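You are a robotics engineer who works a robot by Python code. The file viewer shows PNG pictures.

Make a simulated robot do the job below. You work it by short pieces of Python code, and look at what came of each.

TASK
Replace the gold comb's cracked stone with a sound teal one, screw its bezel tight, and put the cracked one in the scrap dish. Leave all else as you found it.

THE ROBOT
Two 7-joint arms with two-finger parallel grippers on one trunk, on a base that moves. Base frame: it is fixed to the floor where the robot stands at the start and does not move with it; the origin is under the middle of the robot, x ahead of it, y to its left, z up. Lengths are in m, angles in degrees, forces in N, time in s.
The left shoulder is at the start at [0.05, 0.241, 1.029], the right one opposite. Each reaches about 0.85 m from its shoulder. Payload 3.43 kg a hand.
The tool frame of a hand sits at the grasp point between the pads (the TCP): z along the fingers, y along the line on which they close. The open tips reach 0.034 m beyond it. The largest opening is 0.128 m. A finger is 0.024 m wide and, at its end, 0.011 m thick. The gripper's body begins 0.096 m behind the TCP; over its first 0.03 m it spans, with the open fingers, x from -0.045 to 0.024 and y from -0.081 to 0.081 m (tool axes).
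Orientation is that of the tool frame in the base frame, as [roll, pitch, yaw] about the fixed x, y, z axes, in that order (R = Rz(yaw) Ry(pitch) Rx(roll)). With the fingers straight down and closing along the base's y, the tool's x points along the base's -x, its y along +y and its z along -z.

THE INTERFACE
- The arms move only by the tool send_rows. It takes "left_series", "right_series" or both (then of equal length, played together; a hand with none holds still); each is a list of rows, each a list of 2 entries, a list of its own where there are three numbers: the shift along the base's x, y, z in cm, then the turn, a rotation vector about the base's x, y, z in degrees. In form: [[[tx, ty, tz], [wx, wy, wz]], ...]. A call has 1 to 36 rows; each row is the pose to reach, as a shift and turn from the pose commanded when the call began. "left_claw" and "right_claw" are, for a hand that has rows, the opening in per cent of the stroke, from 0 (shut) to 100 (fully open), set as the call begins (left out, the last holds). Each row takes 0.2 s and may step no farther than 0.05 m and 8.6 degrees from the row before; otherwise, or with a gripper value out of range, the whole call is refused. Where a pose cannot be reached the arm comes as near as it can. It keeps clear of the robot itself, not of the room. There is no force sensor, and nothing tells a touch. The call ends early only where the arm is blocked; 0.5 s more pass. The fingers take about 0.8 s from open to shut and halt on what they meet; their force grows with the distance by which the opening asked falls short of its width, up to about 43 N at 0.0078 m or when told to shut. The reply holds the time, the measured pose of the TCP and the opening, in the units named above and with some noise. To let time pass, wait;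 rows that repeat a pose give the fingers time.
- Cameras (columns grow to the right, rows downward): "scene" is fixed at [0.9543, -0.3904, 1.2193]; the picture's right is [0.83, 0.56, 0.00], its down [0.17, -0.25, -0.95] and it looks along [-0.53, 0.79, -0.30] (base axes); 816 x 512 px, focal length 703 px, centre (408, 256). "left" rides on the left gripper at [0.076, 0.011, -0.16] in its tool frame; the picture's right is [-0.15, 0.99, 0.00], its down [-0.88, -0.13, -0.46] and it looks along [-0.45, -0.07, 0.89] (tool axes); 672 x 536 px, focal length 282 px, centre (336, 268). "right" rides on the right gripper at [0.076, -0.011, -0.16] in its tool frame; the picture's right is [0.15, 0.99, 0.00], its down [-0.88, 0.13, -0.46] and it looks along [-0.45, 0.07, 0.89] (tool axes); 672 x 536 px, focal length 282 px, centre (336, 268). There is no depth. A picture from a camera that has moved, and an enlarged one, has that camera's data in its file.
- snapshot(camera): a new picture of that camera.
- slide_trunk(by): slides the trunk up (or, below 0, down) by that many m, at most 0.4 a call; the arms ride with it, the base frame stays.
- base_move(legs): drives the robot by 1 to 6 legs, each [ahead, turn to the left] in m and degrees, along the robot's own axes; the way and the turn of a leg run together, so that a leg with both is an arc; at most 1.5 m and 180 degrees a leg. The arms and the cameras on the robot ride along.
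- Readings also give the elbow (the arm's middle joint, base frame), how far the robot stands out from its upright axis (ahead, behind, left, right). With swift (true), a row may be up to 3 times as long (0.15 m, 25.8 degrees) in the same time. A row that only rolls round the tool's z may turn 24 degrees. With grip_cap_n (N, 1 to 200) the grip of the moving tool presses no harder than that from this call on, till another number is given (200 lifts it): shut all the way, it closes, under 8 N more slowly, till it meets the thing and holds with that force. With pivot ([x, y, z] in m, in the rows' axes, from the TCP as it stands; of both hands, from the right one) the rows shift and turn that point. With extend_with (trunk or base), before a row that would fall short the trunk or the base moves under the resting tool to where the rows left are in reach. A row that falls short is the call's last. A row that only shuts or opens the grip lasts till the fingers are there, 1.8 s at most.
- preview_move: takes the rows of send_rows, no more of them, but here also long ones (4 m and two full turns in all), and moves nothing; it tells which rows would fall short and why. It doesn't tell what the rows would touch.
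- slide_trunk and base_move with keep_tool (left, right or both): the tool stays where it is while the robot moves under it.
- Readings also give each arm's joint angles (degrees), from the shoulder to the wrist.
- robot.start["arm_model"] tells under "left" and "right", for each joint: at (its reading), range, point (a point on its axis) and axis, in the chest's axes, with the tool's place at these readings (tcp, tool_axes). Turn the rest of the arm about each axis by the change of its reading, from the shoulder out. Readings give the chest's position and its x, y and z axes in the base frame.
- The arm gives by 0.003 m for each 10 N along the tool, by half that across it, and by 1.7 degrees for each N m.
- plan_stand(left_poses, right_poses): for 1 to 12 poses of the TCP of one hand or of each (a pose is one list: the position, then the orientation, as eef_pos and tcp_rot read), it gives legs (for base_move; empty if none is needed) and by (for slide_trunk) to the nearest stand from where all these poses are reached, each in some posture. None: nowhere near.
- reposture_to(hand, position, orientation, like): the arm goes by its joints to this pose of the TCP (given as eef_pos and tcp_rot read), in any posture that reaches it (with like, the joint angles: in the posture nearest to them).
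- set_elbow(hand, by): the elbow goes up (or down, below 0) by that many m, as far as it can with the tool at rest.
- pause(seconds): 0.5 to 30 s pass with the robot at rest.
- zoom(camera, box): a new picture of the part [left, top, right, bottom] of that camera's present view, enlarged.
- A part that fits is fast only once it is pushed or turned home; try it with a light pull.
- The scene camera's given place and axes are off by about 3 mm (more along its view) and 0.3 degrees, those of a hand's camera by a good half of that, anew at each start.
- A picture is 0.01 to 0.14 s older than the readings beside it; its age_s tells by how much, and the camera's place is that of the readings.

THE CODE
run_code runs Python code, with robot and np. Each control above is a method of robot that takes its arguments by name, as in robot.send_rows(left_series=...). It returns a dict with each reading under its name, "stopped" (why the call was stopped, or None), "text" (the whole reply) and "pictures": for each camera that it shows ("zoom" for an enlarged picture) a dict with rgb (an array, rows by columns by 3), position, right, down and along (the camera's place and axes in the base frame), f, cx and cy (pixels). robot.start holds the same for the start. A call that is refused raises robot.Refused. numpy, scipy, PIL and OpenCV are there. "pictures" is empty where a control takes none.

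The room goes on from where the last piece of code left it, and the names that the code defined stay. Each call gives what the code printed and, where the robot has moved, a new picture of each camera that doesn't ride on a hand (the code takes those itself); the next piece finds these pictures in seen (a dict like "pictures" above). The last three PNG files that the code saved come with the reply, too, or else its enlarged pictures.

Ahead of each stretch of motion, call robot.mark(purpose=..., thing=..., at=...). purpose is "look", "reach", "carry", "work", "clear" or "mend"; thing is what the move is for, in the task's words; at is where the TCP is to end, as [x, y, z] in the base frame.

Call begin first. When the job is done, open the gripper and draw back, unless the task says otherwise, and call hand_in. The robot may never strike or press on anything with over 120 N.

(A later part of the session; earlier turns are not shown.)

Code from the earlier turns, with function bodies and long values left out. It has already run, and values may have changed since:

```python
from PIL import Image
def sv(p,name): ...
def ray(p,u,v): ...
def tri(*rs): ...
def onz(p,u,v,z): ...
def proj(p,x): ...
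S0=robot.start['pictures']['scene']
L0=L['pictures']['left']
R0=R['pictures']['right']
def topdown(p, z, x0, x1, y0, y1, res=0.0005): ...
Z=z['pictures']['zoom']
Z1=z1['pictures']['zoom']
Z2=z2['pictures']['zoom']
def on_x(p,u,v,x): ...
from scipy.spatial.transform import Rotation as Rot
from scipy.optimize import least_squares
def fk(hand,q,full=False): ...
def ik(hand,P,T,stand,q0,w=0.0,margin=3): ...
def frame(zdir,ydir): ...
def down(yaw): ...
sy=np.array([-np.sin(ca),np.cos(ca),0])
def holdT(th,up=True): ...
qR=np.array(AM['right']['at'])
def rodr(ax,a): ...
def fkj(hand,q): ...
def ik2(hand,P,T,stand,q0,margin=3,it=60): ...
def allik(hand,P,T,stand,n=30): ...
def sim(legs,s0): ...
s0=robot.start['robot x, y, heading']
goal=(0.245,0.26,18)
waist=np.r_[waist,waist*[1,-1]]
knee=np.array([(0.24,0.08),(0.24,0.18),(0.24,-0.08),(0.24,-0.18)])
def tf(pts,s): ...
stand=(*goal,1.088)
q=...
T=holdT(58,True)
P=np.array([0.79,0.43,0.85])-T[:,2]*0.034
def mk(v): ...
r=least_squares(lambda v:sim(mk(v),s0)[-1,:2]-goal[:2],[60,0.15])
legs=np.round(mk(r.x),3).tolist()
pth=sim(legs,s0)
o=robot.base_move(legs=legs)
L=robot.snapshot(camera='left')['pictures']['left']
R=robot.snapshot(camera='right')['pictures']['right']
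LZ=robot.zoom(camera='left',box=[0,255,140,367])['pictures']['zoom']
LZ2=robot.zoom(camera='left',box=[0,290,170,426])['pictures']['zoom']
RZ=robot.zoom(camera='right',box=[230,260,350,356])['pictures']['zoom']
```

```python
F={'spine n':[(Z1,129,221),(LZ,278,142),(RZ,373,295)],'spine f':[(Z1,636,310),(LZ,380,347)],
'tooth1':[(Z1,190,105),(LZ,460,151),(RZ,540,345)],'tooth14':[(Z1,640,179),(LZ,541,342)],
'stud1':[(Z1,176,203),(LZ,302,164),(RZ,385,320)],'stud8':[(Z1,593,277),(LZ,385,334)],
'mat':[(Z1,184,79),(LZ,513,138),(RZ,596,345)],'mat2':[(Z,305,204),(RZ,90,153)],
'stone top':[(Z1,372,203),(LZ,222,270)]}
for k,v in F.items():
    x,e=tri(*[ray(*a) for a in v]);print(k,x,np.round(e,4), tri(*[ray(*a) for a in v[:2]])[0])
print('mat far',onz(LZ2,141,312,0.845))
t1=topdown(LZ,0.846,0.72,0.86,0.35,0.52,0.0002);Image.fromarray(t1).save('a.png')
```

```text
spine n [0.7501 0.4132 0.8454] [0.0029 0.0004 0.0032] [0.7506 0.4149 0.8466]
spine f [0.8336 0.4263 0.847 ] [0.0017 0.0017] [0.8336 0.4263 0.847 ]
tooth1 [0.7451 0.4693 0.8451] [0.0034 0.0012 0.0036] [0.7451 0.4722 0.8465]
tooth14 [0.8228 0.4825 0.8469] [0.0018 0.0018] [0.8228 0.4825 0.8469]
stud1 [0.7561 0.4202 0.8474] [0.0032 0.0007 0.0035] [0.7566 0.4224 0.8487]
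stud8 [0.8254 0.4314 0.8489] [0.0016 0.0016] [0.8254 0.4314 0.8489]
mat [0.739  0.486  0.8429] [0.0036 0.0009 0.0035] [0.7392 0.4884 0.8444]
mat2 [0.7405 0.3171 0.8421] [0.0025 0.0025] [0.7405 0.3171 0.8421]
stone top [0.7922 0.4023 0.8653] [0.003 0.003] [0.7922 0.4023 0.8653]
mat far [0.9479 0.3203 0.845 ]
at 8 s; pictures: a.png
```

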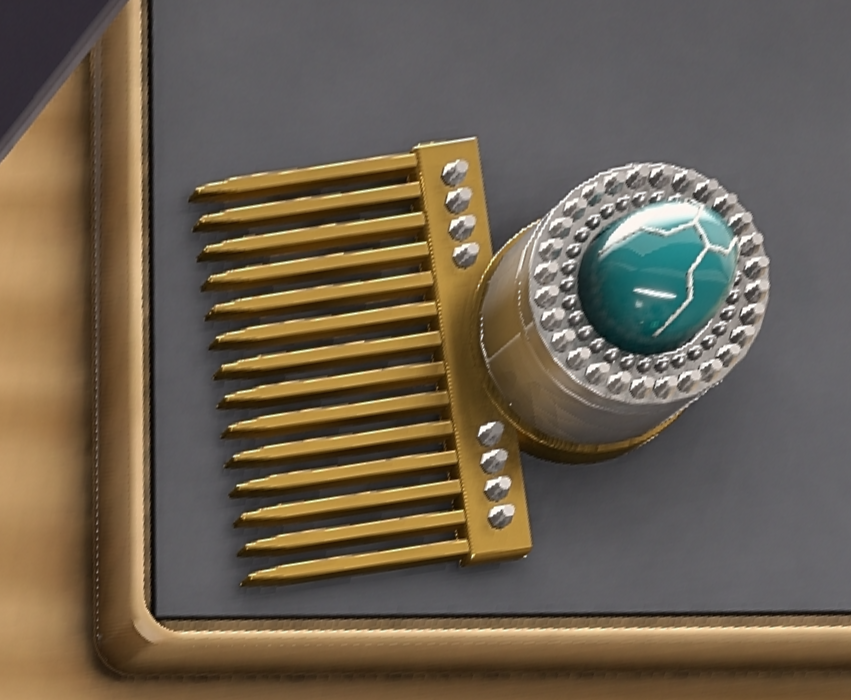

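```python
ST=dict(o)
def pose(hand,o=None):
    o=o or ST
    return np.array(o[hand+'_eef_pos']),Rot.from_euler('xyz',o[hand+'_tcp_rot'],degrees=True).as_matrix()
def eul(T): return Rot.from_matrix(T).as_euler('xyz',degrees=True).round(2).tolist()
def row(P0,T0,P,T): return [((np.array(P)-P0)*100).round(4).tolist(),np.degrees(Rot.from_matrix(T@T0.T).as_rotvec()).round(4).tolist()]
stand=(0.2427,0.2591,17.35,1.0894)
TH=holdT(62,True)
spine_c=np.array([0.791,0.427,0.8435])
Ppre=spine_c+sy*0.02+[0,0,0.06]-TH[:,2]*0.034+TH[:,0]*0.012
print(Ppre,eul(TH))
P0,T0=pose('left')
print(robot.preview_move(left_series=[row(P0,T0,Ppre,TH)])['text'])
for q,pts in allik('left',Ppre,TH,stand,30): print(' L',q.round(0),pts[3].round(3),pts[5].round(3))
S1=seen['scene']
for n,uv,zz in [('stand corner',(755,331),0.83),('board near',(651,307),0.835),('petal',(740,298),0.86),('box',(625,245),0.87)]: print(n,onz(S1,*uv,zz))
print('green corner',tri(ray(S1,644,204),ray(L,648,238)))
```

```text
[0.7841 0.4708 0.9301] [-180.0, -62.0, -81.0]
left hand would fall short: row 1 (row 1: joint 1, 2 at its end (1 is at the shoulder); short by 0.172 m and 38.0 degrees; another posture of the arm reaches the last pose; with extend_with the robot looks for a place from which the rows are in reach)
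 L [  59.   -3.    7.   54. -121.  111.  -75.] [0.485 0.573 0.946] [0.751 0.677 1.041]
 L [  59.   -4.    9.   54.   57. -112.  104.] [0.486 0.57  0.947] [0.751 0.677 1.041]
 L [  59.   -4.    9.   54.   57. -112.  104.] [0.486 0.57  0.947] [0.751 0.677 1.041]
 L [ 61.  12. -24.  54.  91. -96. 109.] [0.465 0.641 0.958] [0.751 0.677 1.041]
 L [ 67.  21. -47.  54. -68.  85. -73.] [0.455 0.678 0.988] [0.751 0.677 1.041]
 L [ 67.  21. -47.  54. -68.  85. -73.] [0.455 0.678 0.988] [0.751 0.677 1.041]
 L [ 70.  23. -55.  54. -61.  82. -75.] [0.453 0.688 1.002] [0.751 0.677 1.041]
 L [ 85.  27. -90.  54. -31.  72. -85.] [0.453 0.706 1.064] [0.751 0.677 1.041]
 L [ 89.  27. -98.  54. 157. -70.  92.] [0.455 0.706 1.08 ] [0.751 0.677 1.041]
 L [  95.   25. -112.   54.  -10.   69.  -94.] [0.459 0.701 1.105] [0.751 0.677 1.041]
 L [ 105.   18. -140.   54. -161.  -70.   73.] [0.472 0.673 1.152] [0.751 0.677 1.041]
 L [ 106.   18. -142.   54.   21.   70. -108.] [0.473 0.67  1.155] [0.751 0.677 1.041]
 L [ 106.   18. -142.   54.   21.   70. -108.] [0.473 0.669 1.155] [0.751 0.677 1.041]
 L [ 106.   18. -142.   54.   22.   70. -108.] [0.473 0.669 1.155] [0.751 0.677 1.041]
 L [ 106.  -16.  142.   54.  -82. -100.   54.] [0.522 0.52  1.156] [0.751 0.677 1.041]
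 L [ 106.   17. -143.   54. -158.  -70.   71.] [0.474 0.669 1.156] [0.751 0.677 1.041]
 L [ 106.   17. -143.   54.   23.   70. -109.] [0.474 0.668 1.157] [0.751 0.677 1.041]
stand corner [0.8539 0.6079 0.83  ]
board near [0.7141 0.6048 0.835 ]
petal [0.8246 0.6451 0.86  ]
box [0.6172 0.7792 0.87  ]
green corner (array([0.5268, 1.2531, 0.8432]), [0.013313567155435888, 0.013313567155435793])
at 8 s; pictures: scene
```

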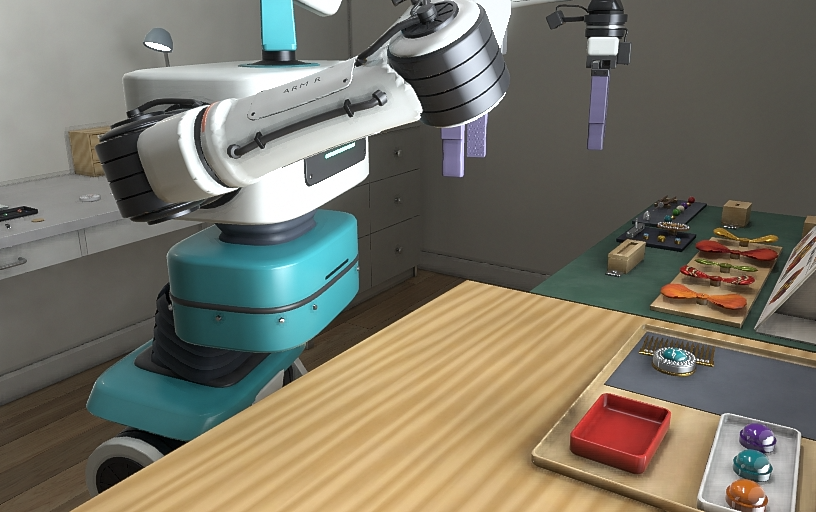

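```python
def toB(p,stand):
    Rb=Rot.from_euler('z',stand[2],degrees=True).as_matrix();return np.array(p)@Rb.T+[stand[0],stand[1],stand[3]]
qL=np.array(ST['left_joint angles'])
Pmid=np.array([0.775,0.50,0.975])
for q0 in ([70,23,-55,54,119,-82,105],[85,27,-90,54,149,-72,95],[61,12,-24,54,91,-96,109]):
    q1,e,er,_=ik2('left',Pmid,TH,stand,q0);print(q1.round(0),e)
    for s in np.linspace(0,1,9):
        P,T,pts,_=fkj('left',qL+(q1-qL)*s);P=toB(P,stand)
        d=Pmid-P0;dev=np.linalg.norm(np.cross(P-P0,d))/np.linalg.norm(d)
        print('   ',P.round(2),'elbow',toB(pts[3],stand).round(2),'wrist',toB(pts[5],stand).round(2),round(dev,2))
```

```text
[ 74.  26. -54.  54. 121. -87. 108.] 4.8090899071367245e-08
    [0.54 0.82 1.06] elbow [0.25 0.76 1.26] wrist [0.54 0.82 1.3 ] 0.0
    [0.49 0.88 1.05] elbow [0.18 0.79 1.22] wrist [0.45 0.91 1.28] 0.03
    [0.46 0.91 1.01] elbow [0.15 0.8  1.16] wrist [0.39 0.97 1.22] 0.08
    [0.47 0.91 0.95] elbow [0.15 0.81 1.09] wrist [0.37 1.   1.14] 0.13
    [0.52 0.87 0.91] elbow [0.18 0.81 1.03] wrist [0.4  1.   1.06] 0.16
    [0.59 0.81 0.88] elbow [0.23 0.8  0.99] wrist [0.48 0.97 1.01] 0.17
    [0.67 0.72 0.89] elbow [0.3  0.78 0.97] wrist [0.57 0.91 0.99] 0.14
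    [0.74 0.61 0.93] elbow [0.38 0.75 0.98] wrist [0.67 0.82 1.02] 0.08
    [0.77 0.5  0.97] elbow [0.45 0.7  1.02] wrist [0.74 0.71 1.09] 0.0
[ 89.  30. -89.  54. 150. -76.  97.] 4.711888071798831e-08
    [0.54 0.82 1.06] elbow [0.25 0.76 1.26] wrist [0.54 0.82 1.3 ] 0.0
    [0.49 0.87 1.04] elbow [0.18 0.78 1.22] wrist [0.45 0.91 1.27] 0.03
    [0.46 0.9  1.  ] elbow [0.14 0.8  1.16] wrist [0.38 0.98 1.21] 0.08
    [0.48 0.89 0.94] elbow [0.14 0.81 1.1 ] wrist [0.37 1.   1.12] 0.13
    [0.54 0.84 0.9 ] elbow [0.18 0.81 1.04] wrist [0.41 0.99 1.03] 0.16
    [0.61 0.77 0.89] elbow [0.24 0.8  1.01] wrist [0.5  0.95 0.98] 0.15
    [0.69 0.68 0.9 ] elbow [0.31 0.79 1.  ] wrist [0.59 0.89 0.98] 0.12
    [0.74 0.59 0.94] elbow [0.38 0.76 1.03] wrist [0.68 0.8  1.02] 0.06
    [0.77 0.5  0.98] elbow [0.44 0.72 1.09] wrist [0.74 0.71 1.09] 0.0
[  65.   15.  -22.   54.   93. -100.  112.] 4.4256325036716745e-08
    [0.54 0.82 1.06] elbow [0.25 0.76 1.26] wrist [0.54 0.82 1.3 ] 0.0
    [0.49 0.88 1.05] elbow [0.18 0.79 1.21] wrist [0.45 0.9  1.29] 0.02
    [0.46 0.92 1.01] elbow [0.15 0.8  1.14] wrist [0.38 0.97 1.23] 0.07
    [0.46 0.92 0.96] elbow [0.15 0.81 1.07] wrist [0.36 1.   1.15] 0.13
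    [0.5  0.89 0.9 ] elbow [0.18 0.8  1.  ] wrist [0.39 1.01 1.07] 0.17
    [0.58 0.83 0.87] elbow [0.24 0.78 0.95] wrist [0.46 0.98 1.01] 0.19
    [0.66 0.74 0.88] elbow [0.32 0.75 0.93] wrist [0.56 0.92 0.99] 0.16
    [0.73 0.63 0.91] elbow [0.4  0.71 0.94] wrist [0.66 0.83 1.02] 0.1
    [0.77 0.5  0.97] elbow [0.47 0.66 0.98] wrist [0.74 0.71 1.09] 0.0
at 8 s; pictures: none, as the robot has not moved
```

```python
Pmid=np.array([0.75,0.53,1.04])
q1,e,er,_=ik2('left',Pmid,TH,stand,[80,27,-70,54,135,-80,100]);print(q1.round(0),e)
robot.mark(purpose='reach',thing='gold comb',at=Pmid.tolist())
try:
    o=robot.reposture_to(hand='left',position=Pmid.tolist(),orientation=eul(TH),like=q1.round(1).tolist());print(o['text']);ST=dict(o)
except robot.Refused as ex: print('refused',ex)
L=robot.snapshot(camera='left')['pictures']['left'];sv(L,'l.png')
```

```text
[ 87.  34. -69.  58. 137. -86. 109.] 4.336764722035956e-07
time_s: 11.9
left_eef_pos: [0.7496, 0.5288, 1.0409]
left_tcp_rot: [179.4, -62.0, -80.5]
left_finger_gap: 0.1283
left_joint angles: [85.3, 33.6, -65.5, 57.2, 134.2, -87.3, 110.1]
left_elbow: [0.4301, 0.7314, 1.0732]
right_eef_pos: [0.523, 0.3793, 1.0899]
right_tcp_rot: [-180.0, 0.0, -162.6]
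right_finger_gap: 0.1279
right_joint angles: [107.3, 2.0, -61.9, 95.2, -68.0, 115.5, -77.4]
right_elbow: [0.6442, 0.1376, 1.1889]
trunk travel left (down, up): [-0.26, 0.141]
robot x, y, heading: [0.2412, 0.2616, 17.3]
stands out: [0.66, 0.28, 0.465, 0.302]
chest position: [0.243, 0.259, 1.0878]
chest axes: [[0.9546, 0.2978, 0.0], [-0.2978, 0.9546, -0.0001], [0.0, 0.0001, 1.0]]
at 12 s; pictures: scene, l.png
```

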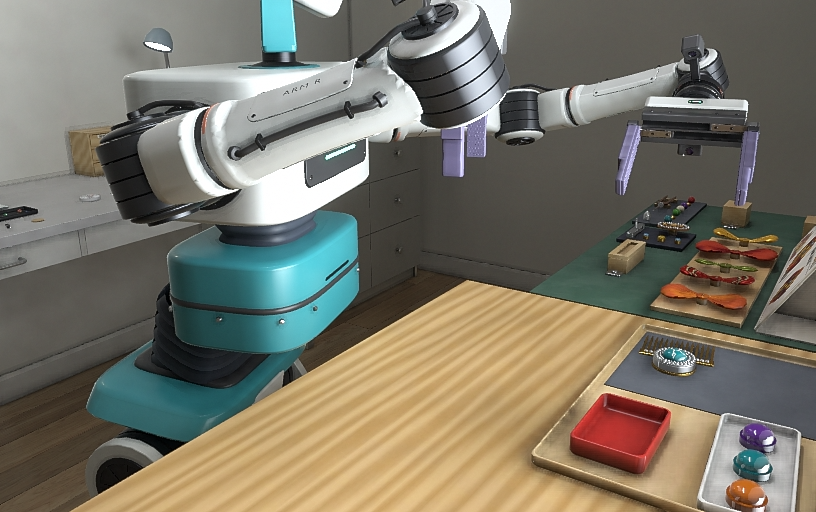

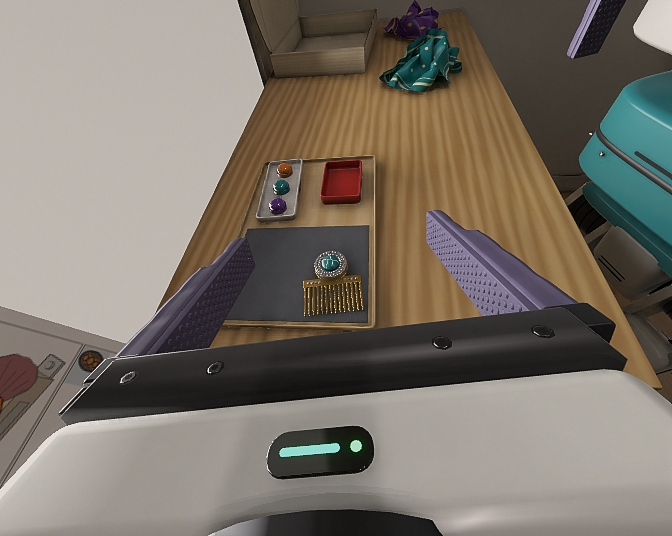

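```python
def zm(cam,box,name=None):
    p=robot.zoom(camera=cam,box=[int(round(v)) for v in box])['pictures']['zoom']
    if name: sv(p,name)
    return p
LA=zm('left',[250,140,376,240],'a.png')
LB=zm('left',[280,240,392,330],'b.png')
SA=zm('scene',[590,25,790,225],'c.png')
```

```text
at 12 s; pictures: a.png, b.png, c.png
```

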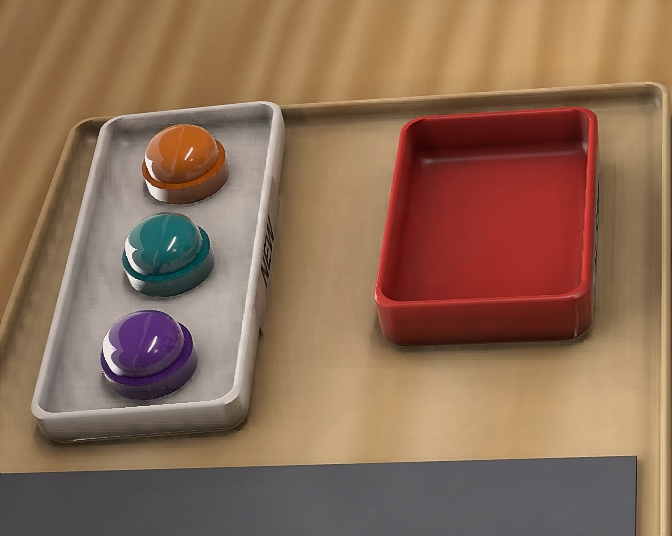

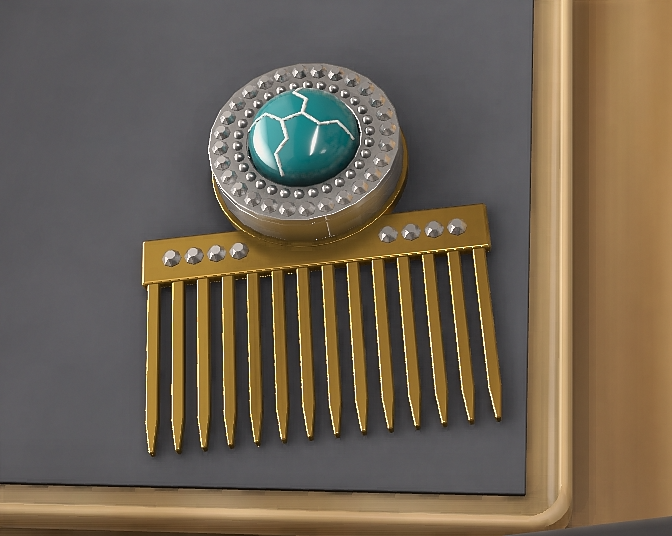

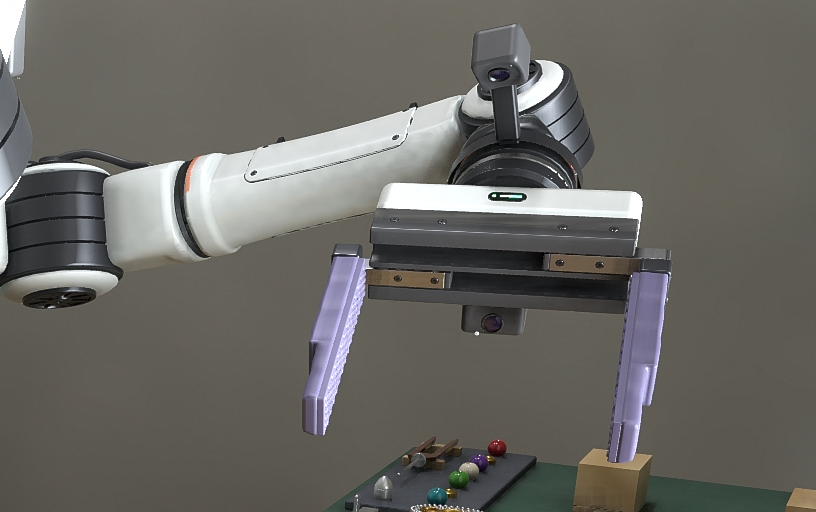

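```python
LF1=zm('left',[195,205,307,295]);LF2=zm('left',[395,185,507,275])
RF1=zm('right',[190,185,302,275]);RF2=zm('right',[390,210,502,300])
SF=zm('scene',[610,150,770,250]);SF2=zm('scene',[400,110,536,195])
from PIL import ImageDraw
def tipcorners(hand,o):
    P,T=pose(hand,o);g=o[hand+'_finger_gap']/2
    return {(sy_,sx_,k):P+T@np.array([sx_*0.012,sy_*(g+k*0.011),0.034]) for sy_ in(-1,1) for sx_ in(-1,1) for k in (0,1)}
def draw(p,pts,col=(255,0,0),im=None):
    im=im or Image.fromarray(np.asarray(p['rgb']).astype(np.uint8));d=ImageDraw.Draw(im)
    for x in pts:
        u,v=proj(p,x);d.ellipse([u-2,v-2,u+2,v+2],outline=col)
    return im
def hcat(ims,name):
    W=sum(i.width for i in ims);H=max(i.height for i in ims);c=Image.new('RGB',(W,H));x=0
    for i in ims: c.paste(i,(x,0));x+=i.width
    c.save(name)
tl=list(tipcorners('left',ST).values());tr=list(tipcorners('right',ST).values())
hcat([draw(LF1,tl),draw(LF2,tl)],'a.png');hcat([draw(RF1,tr),draw(RF2,tr)],'b.png');hcat([draw(SF,tl),draw(SF2,tr)],'c.png')
for p in (LF1,LF2,LB,L): print(p['position'],p['along'])
```

```text
[0.7242 0.6309 1.1823] [ 0.1496 -0.5578 -0.8164]
[0.7242 0.6309 1.1823] [ 0.1496 -0.5578 -0.8164]
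[0.7242 0.6309 1.1823] [ 0.1496 -0.5578 -0.8164]
[0.7242 0.6309 1.1823] [ 0.1496 -0.5578 -0.8164]
at 12 s; pictures: a.png, b.png, c.png
```

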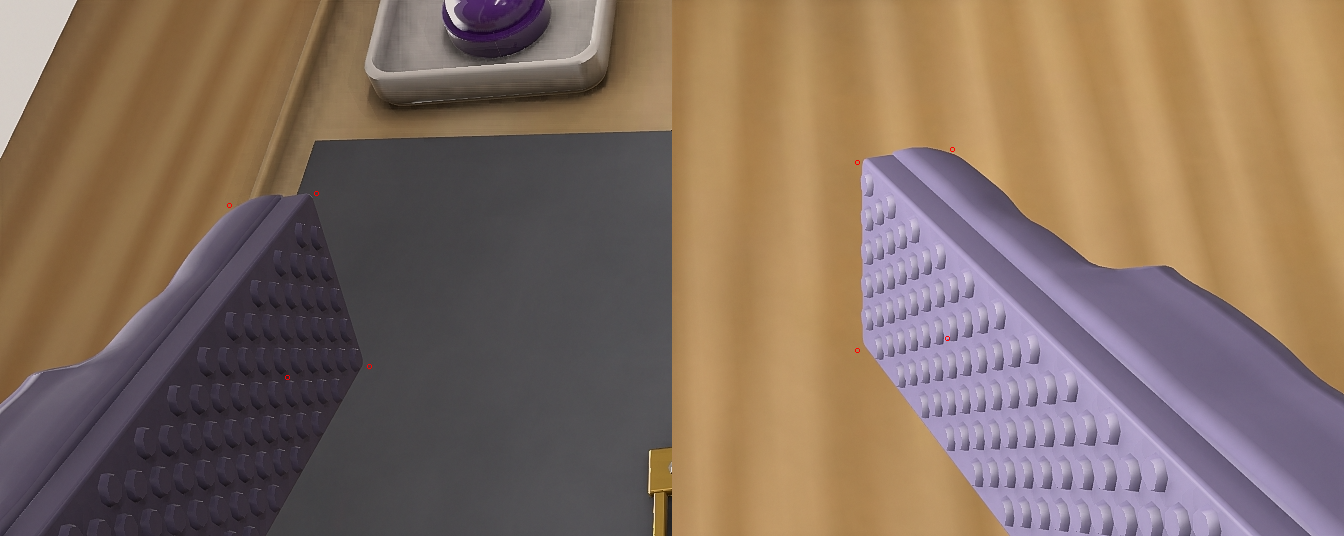

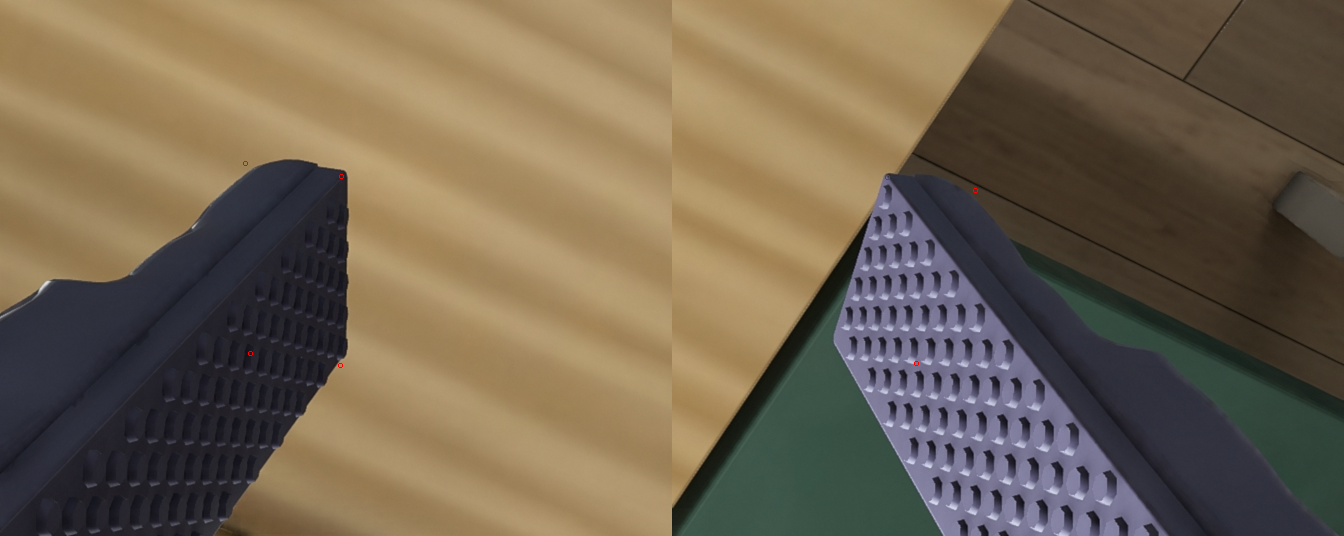

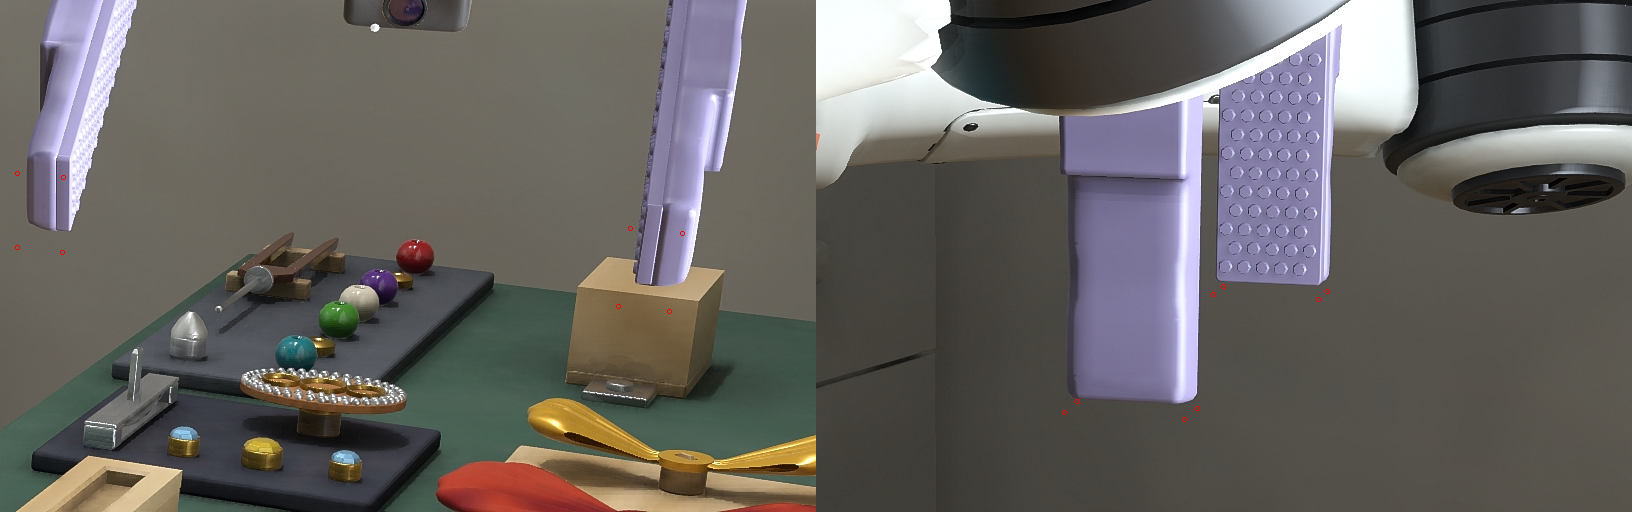

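```python
OBS=[]  # (cam, pic, name or xyz, u, v, sigma_px)
def ob(cam,p,pt,u,v,s=2.0): OBS.append((cam,p,pt,u,v,s))
def padc(hand,o,sy_,sx_):
    P,T=pose(hand,o);return P+T@np.array([sx_*0.0118,sy_*(o[hand+'_finger_gap']/2+0.0006),0.034])
def obtip(cam,p,hand,o,u,v,s=2.5):
    c=[padc(hand,o,a,b) for a in(-1,1) for b in(-1,1)]
    x=min(c,key=lambda x:np.linalg.norm(proj(p,x)-[u,v]));ob(cam,p,x,u,v,s)
for u,v in [(69,156),(70,231),(647,205),(636,285)]: obtip('S',SF,'left',ST,u,v)
for u,v in [(401,282),(504,285)]: obtip('S',SF2,'right',ST,u,v)
for p,u,v in [(LF1,311,194),(LF1,362,362),(LF2,190,160),(LF2,191,343)]: obtip('L',p,'left',ST,u,v)
for p,u,v in [(RF1,347,171),(RF1,347,356),(RF2,215,174),(RF2,162,342)]: obtip('R',p,'right',ST,u,v)
cam_of=lambda p:'S' if any(p is x for x in (Z,Z1,Z2,S0)) else ('R' if any(p is x for x in (RZ,R0)) else 'L')
F['spine n'].append((LB,484,204));F['spine f'].append((LB,143,241));F['tooth1'].append((LB,499,420));F['tooth14'].append((LB,152,454))
F['stud1'].append((LB,457,225));F['stud8'].append((LB,170,256));F['mat'].append((LB,526,493));F['mat2'].append((LA,636,456))
F['mat3']=[(LF1,315,141),(LZ2,141,312)];F.pop('stone top')
for k,v in F.items():
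    for p,u,w in v: ob(cam_of(p),p,k,u,w,2.5)
for p,u,w in [(S0,467.3,280.3),(L0,426,175),(R0,643,326)]: ob(cam_of(p),p,'corner',u,w,1.0)
CAL={c:np.zeros(6) for c in 'SLR'}
def corr(p,c,d=None):
    d=CAL[c] if d is None else d
    M=np.stack([p['right'],p['down'],p['along']],1);M=Rot.from_matrix(M).as_matrix()
    M2=M@Rot.from_rotvec(d[3:]).as_matrix()
    q=dict(p);q['position']=np.array(p['position'])+M@d[:3];q['right'],q['down'],q['along']=M2.T;return q
PTS={}
def BA(verbose=True):
    names=sorted({o[2] for o in OBS if isinstance(o[2],str)})
    x0=[tri(*[ray(corr(o[1],o[0]),o[3],o[4]) for o in OBS if isinstance(o[2],str) and o[2]==n])[0] for n in names]
    sg={'S':np.r_[.003,.003,.005,[np.radians(.3)]*3],'L':np.r_[.002,.002,.003,[np.radians(.2)]*3]};sg['R']=sg['L']
    def f(x):
        D={c:x[6*i:6*i+6] for i,c in enumerate('SLR')};X=dict(zip(names,x[18:].reshape(-1,3)));cache={};r=[]
        for c,p,pt,u,v,s in OBS:
            if id(p) not in cache: cache[id(p)]=corr(p,c,D[c])
            r+=list((proj(cache[id(p)],X[pt] if isinstance(pt,str) else pt)-[u,v])/s)
        return np.r_[r,np.concatenate([D[c]/sg[c] for c in 'SLR'])]
    r=least_squares(f,np.r_[np.concatenate([CAL[c] for c in 'SLR']),np.ravel(x0)],loss='soft_l1',f_scale=1.5,x_scale=0.001)
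    for i,c in enumerate('SLR'):
        CAL[c]=r.x[6*i:6*i+6];print(c,(CAL[c][:3]*1000).round(2),np.degrees(CAL[c][3:]).round(2))
    PTS.update(zip(names,r.x[18:].reshape(-1,3)))
    res=r.fun[:-18].reshape(-1,2);print('rms',np.sqrt((res**2).mean()))
    for o_,e in zip(OBS,res):
        if np.linalg.norm(e)>2: print('  big',o_[0],o_[2],o_[3:5],(e*o_[5]).round(1))
    if verbose:
        for n in names: print(n,PTS[n])
BA()
```

```text
S [ 0.49 -0.04  5.58] [-0.14 -0.08  0.41]
L [0.7  0.45 0.08] [ 0.01 -0.18  0.2 ]
R [-0.76  0.98 -3.09] [-0.05  0.1   0.  ]
rms 0.4660370964121421
corner [0.4382 0.5458 0.8342]
mat [0.7386 0.4844 0.842 ]
mat2 [0.74   0.3155 0.8419]
mat3 [0.9469 0.3186 0.8453]
spine f [0.8323 0.4225 0.8449]
spine n [0.7497 0.4115 0.8445]
stud1 [0.7557 0.4187 0.8466]
stud8 [0.8242 0.4278 0.8468]
tooth1 [0.7445 0.468  0.8441]
tooth14 [0.8217 0.4785 0.8446]
at 12 s; pictures: none, as the robot has not moved
```

```python
def fitcirc(obs,x0,fix=None):
    # obs: list of (corrected pic,[(u,v)..]); x=(cx,cy,z,r)
    def f(x):
        r=[]
        for p,uv in obs:
            for u,v in uv:
                q=onz(p,u,v,x[2]);r.append((np.hypot(q[0]-x[0],q[1]-x[1])-x[3])*1000)
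        for k,val in (fix or {}).items(): r.append((x[k]-val)*1e5)
        return np.array(r)
    r=least_squares(f,x0,x_scale=0.001);return r.x,np.abs(r.fun).max().round(2)
def circ(c,n=48): return [np.array([c[0]+c[3]*np.cos(a),c[1]+c[3]*np.sin(a),c[2]]) for a in np.linspace(0,2*np.pi,n,endpoint=False)]
def dots(p,pts,col=(255,0,0),im=None):
    im=im or Image.fromarray(np.asarray(p['rgb']).astype(np.uint8));d=ImageDraw.Draw(im)
    for x in pts:
        u,v=proj(p,x);d.rectangle([u-1,v-1,u,v],fill=col)
    return im
cZ1=corr(Z1,'S');cLB=corr(LB,'L');cLZ=corr(LZ,'L');cZ2=corr(Z2,'S');cLA=corr(LA,'L')
top,e=fitcirc([(cLB,[(210,146),(305,64),(399,135),(305,218),(237,88),(371,86),(240,200),(372,193)]),(cZ1,[(226,232),(517,272),(390,310),(280,286),(470,304)]),(cLZ,[(171,245),(215,209),(275,324),(327,290)])],[0.795,0.395,0.857,0.024]);print('top',top,e)
basec,e=fitcirc([(cZ1,[(400,384),(300,367),(480,372),(240,333)])],[0.795,0.395,0.842,0.025],{0:top[0],1:top[1],2:0.842});print('base',basec,e)
low,e=fitcirc([(cZ1,[(400,364),(300,345),(480,352),(250,318)])],[0.795,0.395,0.845,0.024],{0:top[0],1:top[1],3:top[3]});print('bezel low',low,e)
teal,e=fitcirc([(cZ2,[(401,255),(598,294),(520,328),(440,301),(570,320),(415,229)]),(cLA,[(122,257),(211,247),(168,281),(135,275),(198,270)])],[0.906,0.23,0.85,0.016]);print('teal flange top',teal,e)
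tealb,e=fitcirc([(cZ2,[(520,361),(440,334),(570,351)]),(cLA,[(168,296),(200,285),(140,290)])],[0.906,0.23,0.843,0.016],{0:teal[0],1:teal[1],3:teal[3]});print('teal bottom',tealb,e)
pts=circ(top)+circ(basec)+circ(low)
hcat([dots(cZ1,pts),dots(cLB,pts)],'a.png');pts=circ(teal)+circ(tealb)
hcat([dots(cZ2,pts),dots(cLA,pts)],'b.png')
```

```text
top [0.7934 0.3994 0.8553 0.0232] 1.38
base [0.7934 0.3994 0.842  0.0233] 0.54
bezel low [0.7934 0.3994 0.8458 0.0232] 0.46
teal flange top [0.9037 0.2231 0.8523 0.0157] 1.0
teal bottom [0.9037 0.2231 0.8459 0.0157] 0.73
at 12 s; pictures: a.png, b.png
```

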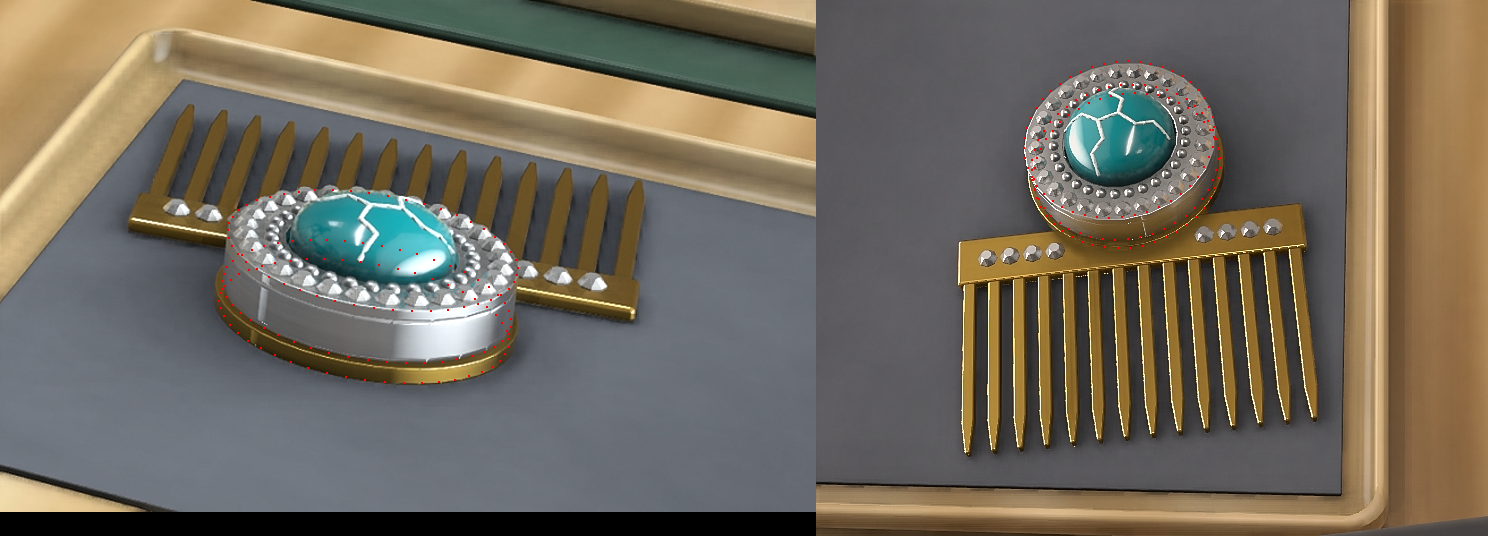

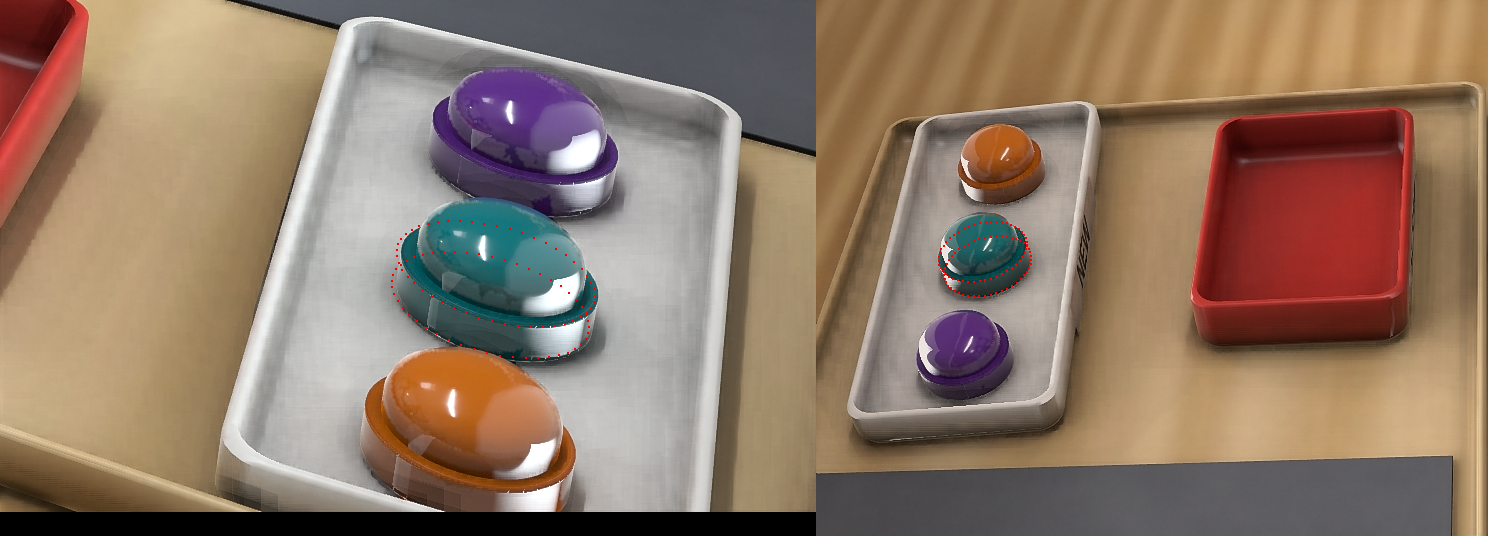

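```python
BZ=np.array([0.7934,0.3994])
dv=PTS['spine f']-PTS['spine n'];ca=np.arctan2(dv[1],dv[0]);print(np.degrees(ca))
sx=np.array([np.cos(ca),np.sin(ca),0]);sy=np.array([-np.sin(ca),np.cos(ca),0])
TH=holdT(62,True)
def holdP(off,zedge,lat=0.0):  # TCP for lowest fingertip edge at offset from bezel centre
    e=np.r_[BZ,zedge]+sy*off+sx*lat
    return e-TH[:,2]*0.034+TH[:,0]*0.012
mid=(PTS['spine f']+PTS['spine n'])/2;print('lat of comb centre',(mid-np.r_[BZ,0])@sx,'off',(mid-np.r_[BZ,0])@sy,(PTS['tooth1']-np.r_[BZ,0])@sy)
CMD={'left':(Pmid.copy(),holdT(62,True)),'right':pose('right')}
CMD['left']=pose('left')
def ease(n,ramp=0.25):
    t=(np.arange(n)+0.5)/n;v=np.minimum(1,np.minimum(t,1-t)/ramp+0.15);s=np.cumsum(v);return s/s[-1]
def slerp(T0,T1,s): return Rot.from_rotvec(Rot.from_matrix(T1@T0.T).as_rotvec()*s).as_matrix()@T0
def bez(ctrl,s):
    c=[np.array(p,float) for p in ctrl]
    while len(c)>1: c=[a+(b-a)*s for a,b in zip(c,c[1:])]
    return c[0]
def mkrows(hand,path):
    P0,T0=CMD[hand];return [row(P0,T0,P,T) for P,T in path]
def steps(hand,path):
    pp=[CMD[hand]]+list(path)
    return max(np.linalg.norm(a[0]-b[0]) for a,b in zip(pp,pp[1:])),max(np.degrees(Rot.from_matrix(a[1]@b[1].T).magnitude()) for a,b in zip(pp,pp[1:]))
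def yaw_of(T): return np.degrees(np.arctan2(-T[0,1],T[1,1]))
def show(o,hands=('left','right')):
    print('t',o['time_s'],'stopped',o['stopped'])
    for hnd in hands:
        P,T=pose(hnd,o);Pc,Tc=CMD[hnd]
        print(hnd,P,'err mm',((P-Pc)*1000).round(1),'rot err',np.degrees(Rot.from_matrix(T@Tc.T).as_rotvec()).round(2),'gap',o[hnd+'_finger_gap'],o[hnd+'_joint angles'])
def go(left=None,right=None,preview=False,**kw):
    global ST
    args={}
    if left: args['left_series']=mkrows('left',left)
    if right: args['right_series']=mkrows('right',right)
    if preview:
        print([steps(h_,p_) for h_,p_ in(('left',left),('right',right)) if p_]);print(robot.preview_move(**args)['text']);return
    o=robot.send_rows(**args,**kw);ST=dict(o)
    if left: CMD['left']=left[-1]
    if right: CMD['right']=right[-1]
    show(o)
    extra=[l for l in o['text'].split('\n') if not any(l.startswith(k) for k in('time_s','left_','right_','trunk','robot x','stands','chest'))]
    if extra: print(extra)
    return o
y0=yaw_of(CMD['right'][1]);YS=-262
n=36;ss=ease(n,0.08)
Pr0=CMD['right'][0];Pr1=np.r_[BZ,0.93]
pathR=[(bez([Pr0,[0.70,0.36,1.09],[BZ[0],BZ[1],1.04],Pr1],s2),down(y0+(YS-y0)*s)) for s,s2 in zip(ss,ease(n))]
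Pl0,Tl0=CMD['left'];Pl1=holdP(0.049,0.8445+0.012)
sl=np.r_[ease(16),np.ones(20)]
pathL=[(bez([Pl0,Pl1+[0,0.0,0.08],Pl1],s),slerp(Tl0,TH,s)) for s in sl]
go(pathL,pathR,preview=True)
```

```text
7.6414904752710955
lat of comb centre -1.7204748597739522e-05 off 0.017753294740219396 0.07451134158414702
[(np.float64(0.014597670765569152), np.float64(0.10329031206338427)), (np.float64(0.015333719508373424), np.float64(8.220333442301461))]
right hand would fall short: row 23, 24, 25, 26, 27, 28, 29, 30, 31, 32, 33, 34, 35, 36 (row 23: joint 7 at its end (1 is at the shoulder); short by 0.004 m and 133.0 degrees; another posture of the arm reaches the last pose; with extend_with the robot looks for a place from which the rows are in reach)
at 12 s; pictures: scene
```

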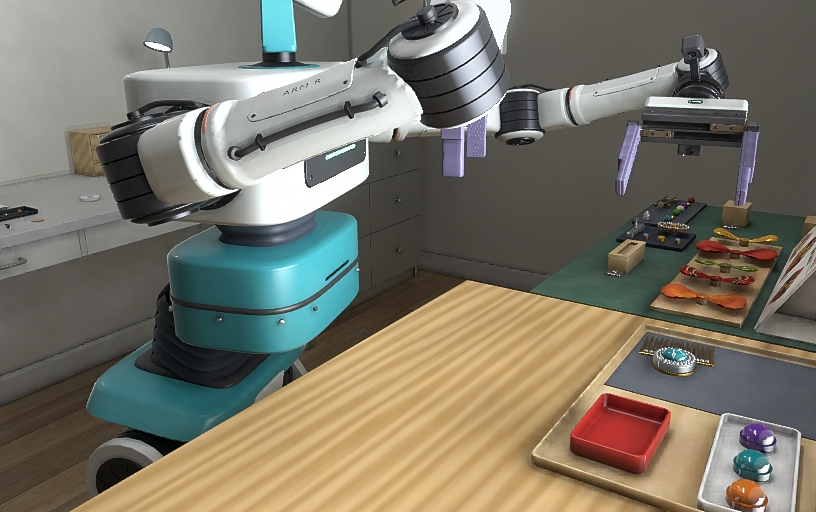

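```python
def mkrows(hand,path):
    P0,T0=CMD[hand];out=[];prev=np.zeros(3)
    for P,T in path:
        r=row(P0,T0,P,T);w=np.array(r[1]);a=np.linalg.norm(w)
        ax=w/a if a>1e-3 else (prev/np.linalg.norm(prev) if np.linalg.norm(prev)>1 else np.zeros(3))
        w=min([ax*(a+360*k) for k in(-1,0,1)],key=lambda c:np.linalg.norm(c-prev));prev=w
        out.append([r[0],w.round(4).tolist()])
    return out
print(mkrows('right',pathR)[20:26])
go(pathL,pathR,preview=True)
q=np.array(ST['right_joint angles'])
for P,T in pathR: q,e,er,pts=ik2('right',P,T,stand,q)
print(q.round(0),e,pts[3])
```

```text
[[[22.6558, 0.7545, -5.6383], [0.0, -0.0, -164.361]], [[23.3656, 0.9149, -6.3059], [0.0, -0.0, -172.5813]], [[24.0134, 1.0727, -7.0124], [0.0, -0.0, -180.8017]], [[24.5992, 1.2258, -7.7579], [0.0, -0.0, -189.022]], [[25.1226, 1.3717, -8.5428], [0.0, -0.0, -197.2423]], [[25.5834, 1.5083, -9.3672], [0.0, -0.0, -205.4627]]]
[(np.float64(0.014597670765569152), np.float64(0.10329031206338427)), (np.float64(0.015333719508373424), np.float64(8.220333442301461))]
every row is in reach
[ 106.    3. -106.   53.  -68.   88.  147.] 4.091544990509011e-06 [0.6477 0.1363 1.1703]
at 12 s; pictures: scene
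```

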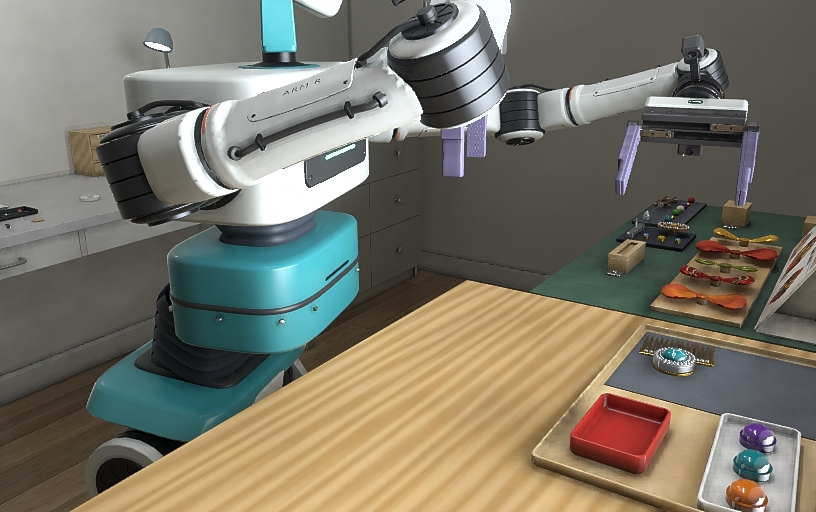

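```python
robot.mark(purpose='reach',thing="gold comb and its bezel",at=Pr1.tolist())
o=go(pathL,pathR,left_claw=46,right_claw=46)
L=robot.snapshot(camera='left')['pictures']['left'];R=robot.snapshot(camera='right')['pictures']['right']
hcat([Image.fromarray(L['rgb']),Image.fromarray(R['rgb'])],'a.png')
def around(cam,x,half,name=None):
    c={'scene':'S','left':'L','right':'R'}[cam]
    p=S0 if cam=='scene' else robot.snapshot(camera=cam)['pictures'][cam]
    W,H=(816,512) if cam=='scene' else (672,536)
    u,v=proj(corr(p,c),x);hw=half;hh=half*H/W
    u=np.clip(u,hw,W-hw);v=np.clip(v,hh,H-hh)
    return zm(cam,[u-hw,v-hh,u+hw,v+hh],name)
S2=around('scene',[0.793,0.42,0.865],68,'b.png')
L2=around('left',[0.793,0.425,0.85],90);R2=around('right',[0.793,0.42,0.85],80)
hcat([Image.fromarray(L2['rgb']),Image.fromarray(R2['rgb'])],'c.png')
```

```text
t 19.5 stopped None
left [0.7847 0.4724 0.8812] err mm [ 1.1  0.3 -1.9] rot err [0.09 0.06 0.27] gap 0.0589 [71.9, 23.1, -68.5, 48.4, 129.8, -78.3, 95.4]
right [0.7938 0.3982 0.9279] err mm [ 0.4 -1.2 -2.1] rot err [-0.09 -0.11 -0.1 ] gap 0.0589 [113.5, -0.3, -123.4, 53.5, -50.9, 80.2, 142.6]
["left joints allow a turn about the tool's z of: [270.0, -80.0]", "right joints allow a turn about the tool's z of: [40.0, -320.0]"]
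at 19 s; pictures: scene, a.png, b.png, c.png
```

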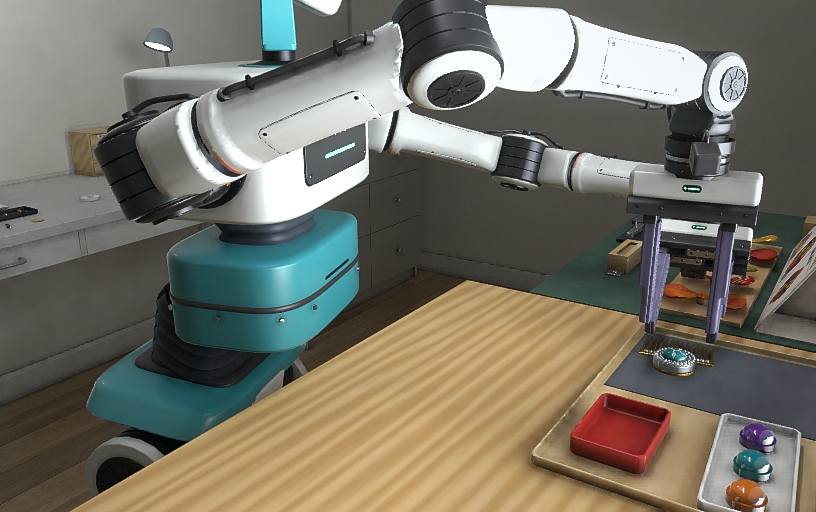

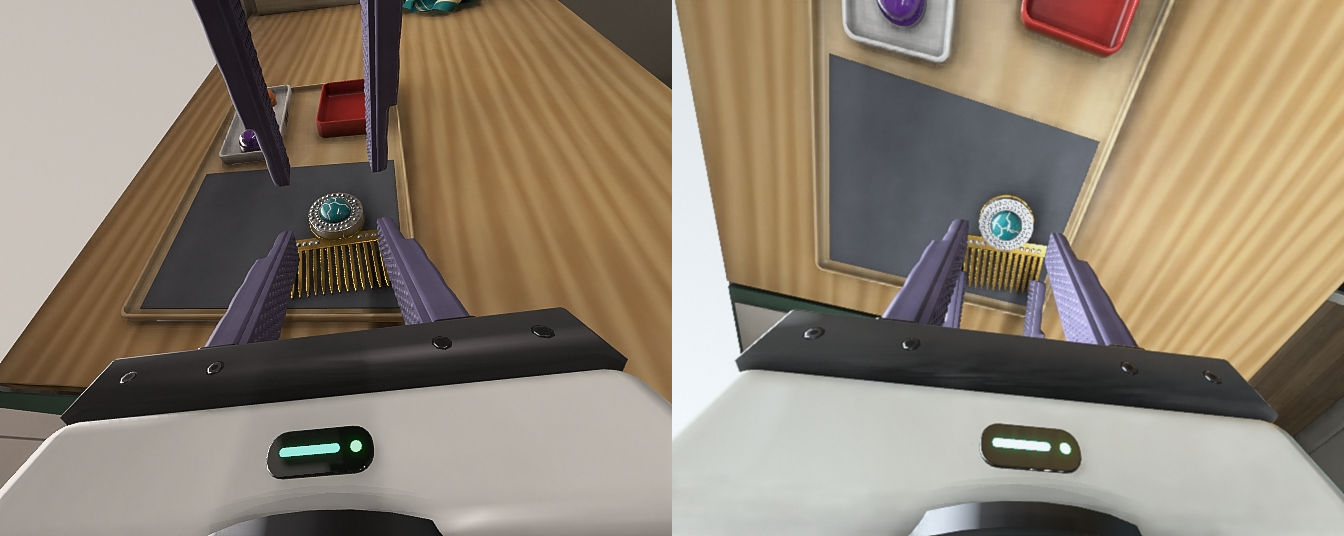

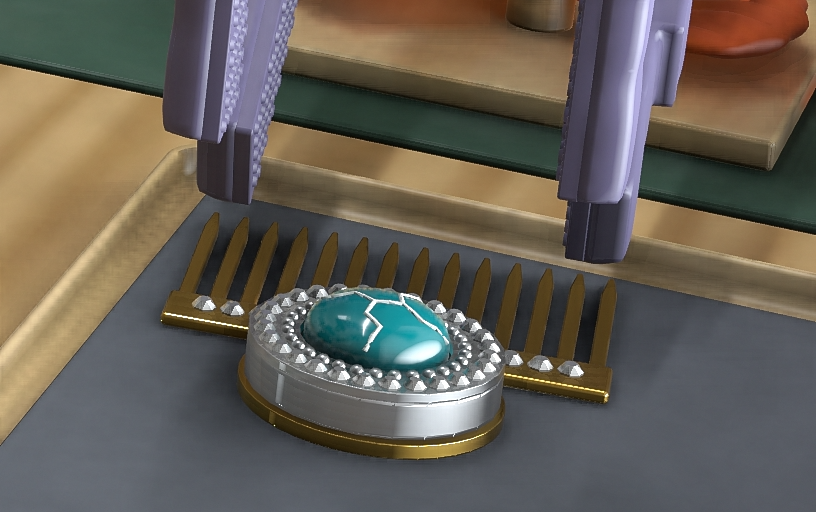

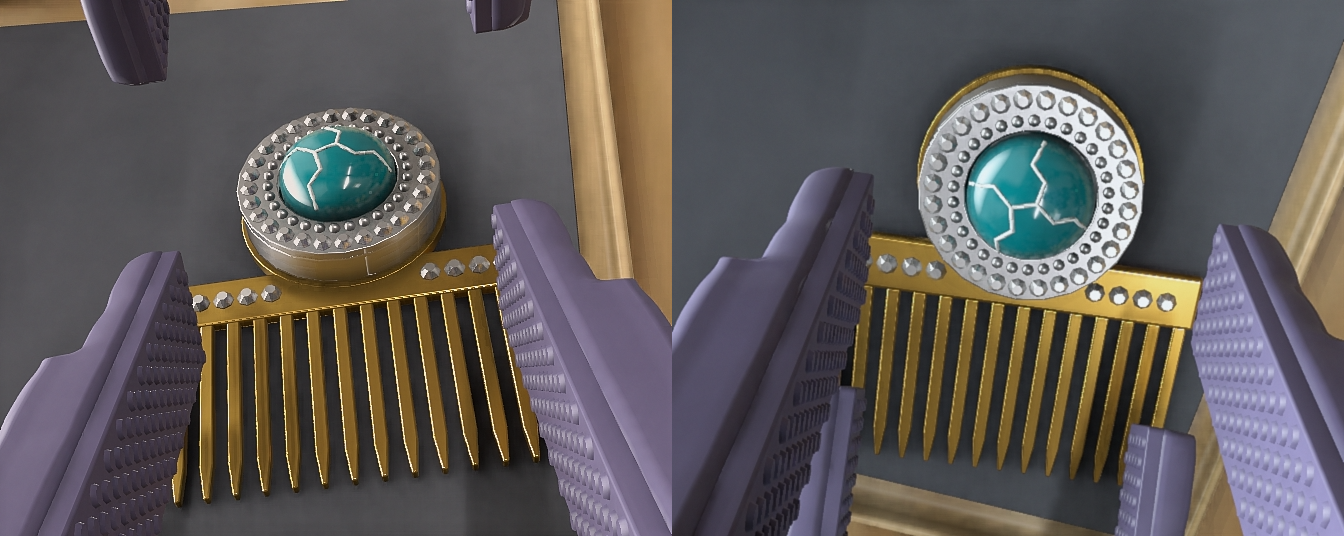

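```python
for c,p,lst in [('L',L2,{'stud8':(199,300),'tooth14':(178,502),'tooth1':(537,459),'J1':(337,144),'J2':(316,151)}),
 ('R',R2,{'stud1':(495,303),'stud8':(214,264),'J1':(368,206),'J2':(338,206)}),
 ('S',S2,{'stud1':(203,299),'stud8':(571,366),'spine f':(611,393),'spine n':(161,314),'tooth1':(217,213),'tooth14':(615,279),'J1':(377,301),'J2':(404,301)}),
 ('L',LB,{'J1':(302,113),'J2':(283,120)})]:
    for k,(u,v) in lst.items(): ob(c,p,k,u,v,2.0)
obtip('S',S2,'left',ST,251,204);obtip('S',S2,'left',ST,565,258);obtip('S',S2,'right',ST,221,141);obtip('S',S2,'right',ST,558,198)
BA()
cL2=corr(L2,'L');cR2=corr(R2,'R');cS2=corr(S2,'S');cLB=corr(LB,'L')
top,e=fitcirc([(cR2,[(246,192),(471,192),(359,85),(359,300),(279,116),(438,268),(440,117),(280,268)]),(cL2,[(237,190),(440,168),(340,254),(340,108),(270,240),(410,228)]),(cS2,[(246,328),(503,366),(390,400)])],[0.795,0.395,0.857,0.024]);print('top',top,e)
hole,e=fitcirc([(cR2,[(294,195),(426,195),(360,130),(360,259)]),(cL2,[(278,182),(398,170),(340,222)])],top,{2:top[2]});print('hole',hole,e)
pts=circ(top)+circ(hole)
hcat([dots(cL2,pts),dots(cR2,pts)],'a.png');dots(cS2,pts+circ([*top[:2],0.8455,top[3]])).save('b.png')
```

```text
S [ 0.55 -1.91  5.12] [-0.27 -0.08  0.39]
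L [ 0.17 -0.87  0.31] [-0.3  -0.07  0.32]
R [-1.21  0.89 -3.1 ] [-0.07  0.21  0.01]
rms 2.616548171014722
  big L [0.8172 0.5147 1.0142] (362, 362) [3.  4.7]
  big L tooth1 (537, 459) [31.8 -5.8]
  big R stud8 (214, 264) [-22.4  -2.1]
  big S [0.7583 0.4441 0.8548] (251, 204) [ 3.2 16.7]
  big S [0.8178 0.4523 0.8548] (565, 258) [ 3.2 16.1]
  big S [0.7625 0.4057 0.8938] (221, 141) [ 20.  -29.6]
  big S [0.822  0.414  0.8939] (558, 198) [ 14.2 -34.5]
J1 [0.7924 0.3998 0.8634]
J2 [0.7973 0.4016 0.8636]
corner [0.4386 0.546  0.8345]
mat [0.7387 0.4851 0.8416]
mat2 [0.7399 0.3162 0.8413]
mat3 [0.944  0.3222 0.8477]
spine f [0.8327 0.4232 0.8448]
spine n [0.7497 0.4122 0.8442]
stud1 [0.7559 0.4195 0.8462]
stud8 [0.8241 0.429  0.8462]
tooth1 [0.7449 0.4691 0.8436]
tooth14 [0.8221 0.4793 0.8442]
top [0.7933 0.4012 0.8538 0.0235] 0.74
hole [0.7934 0.4013 0.8538 0.0139] 0.39
at 19 s; pictures: a.png, b.png
```

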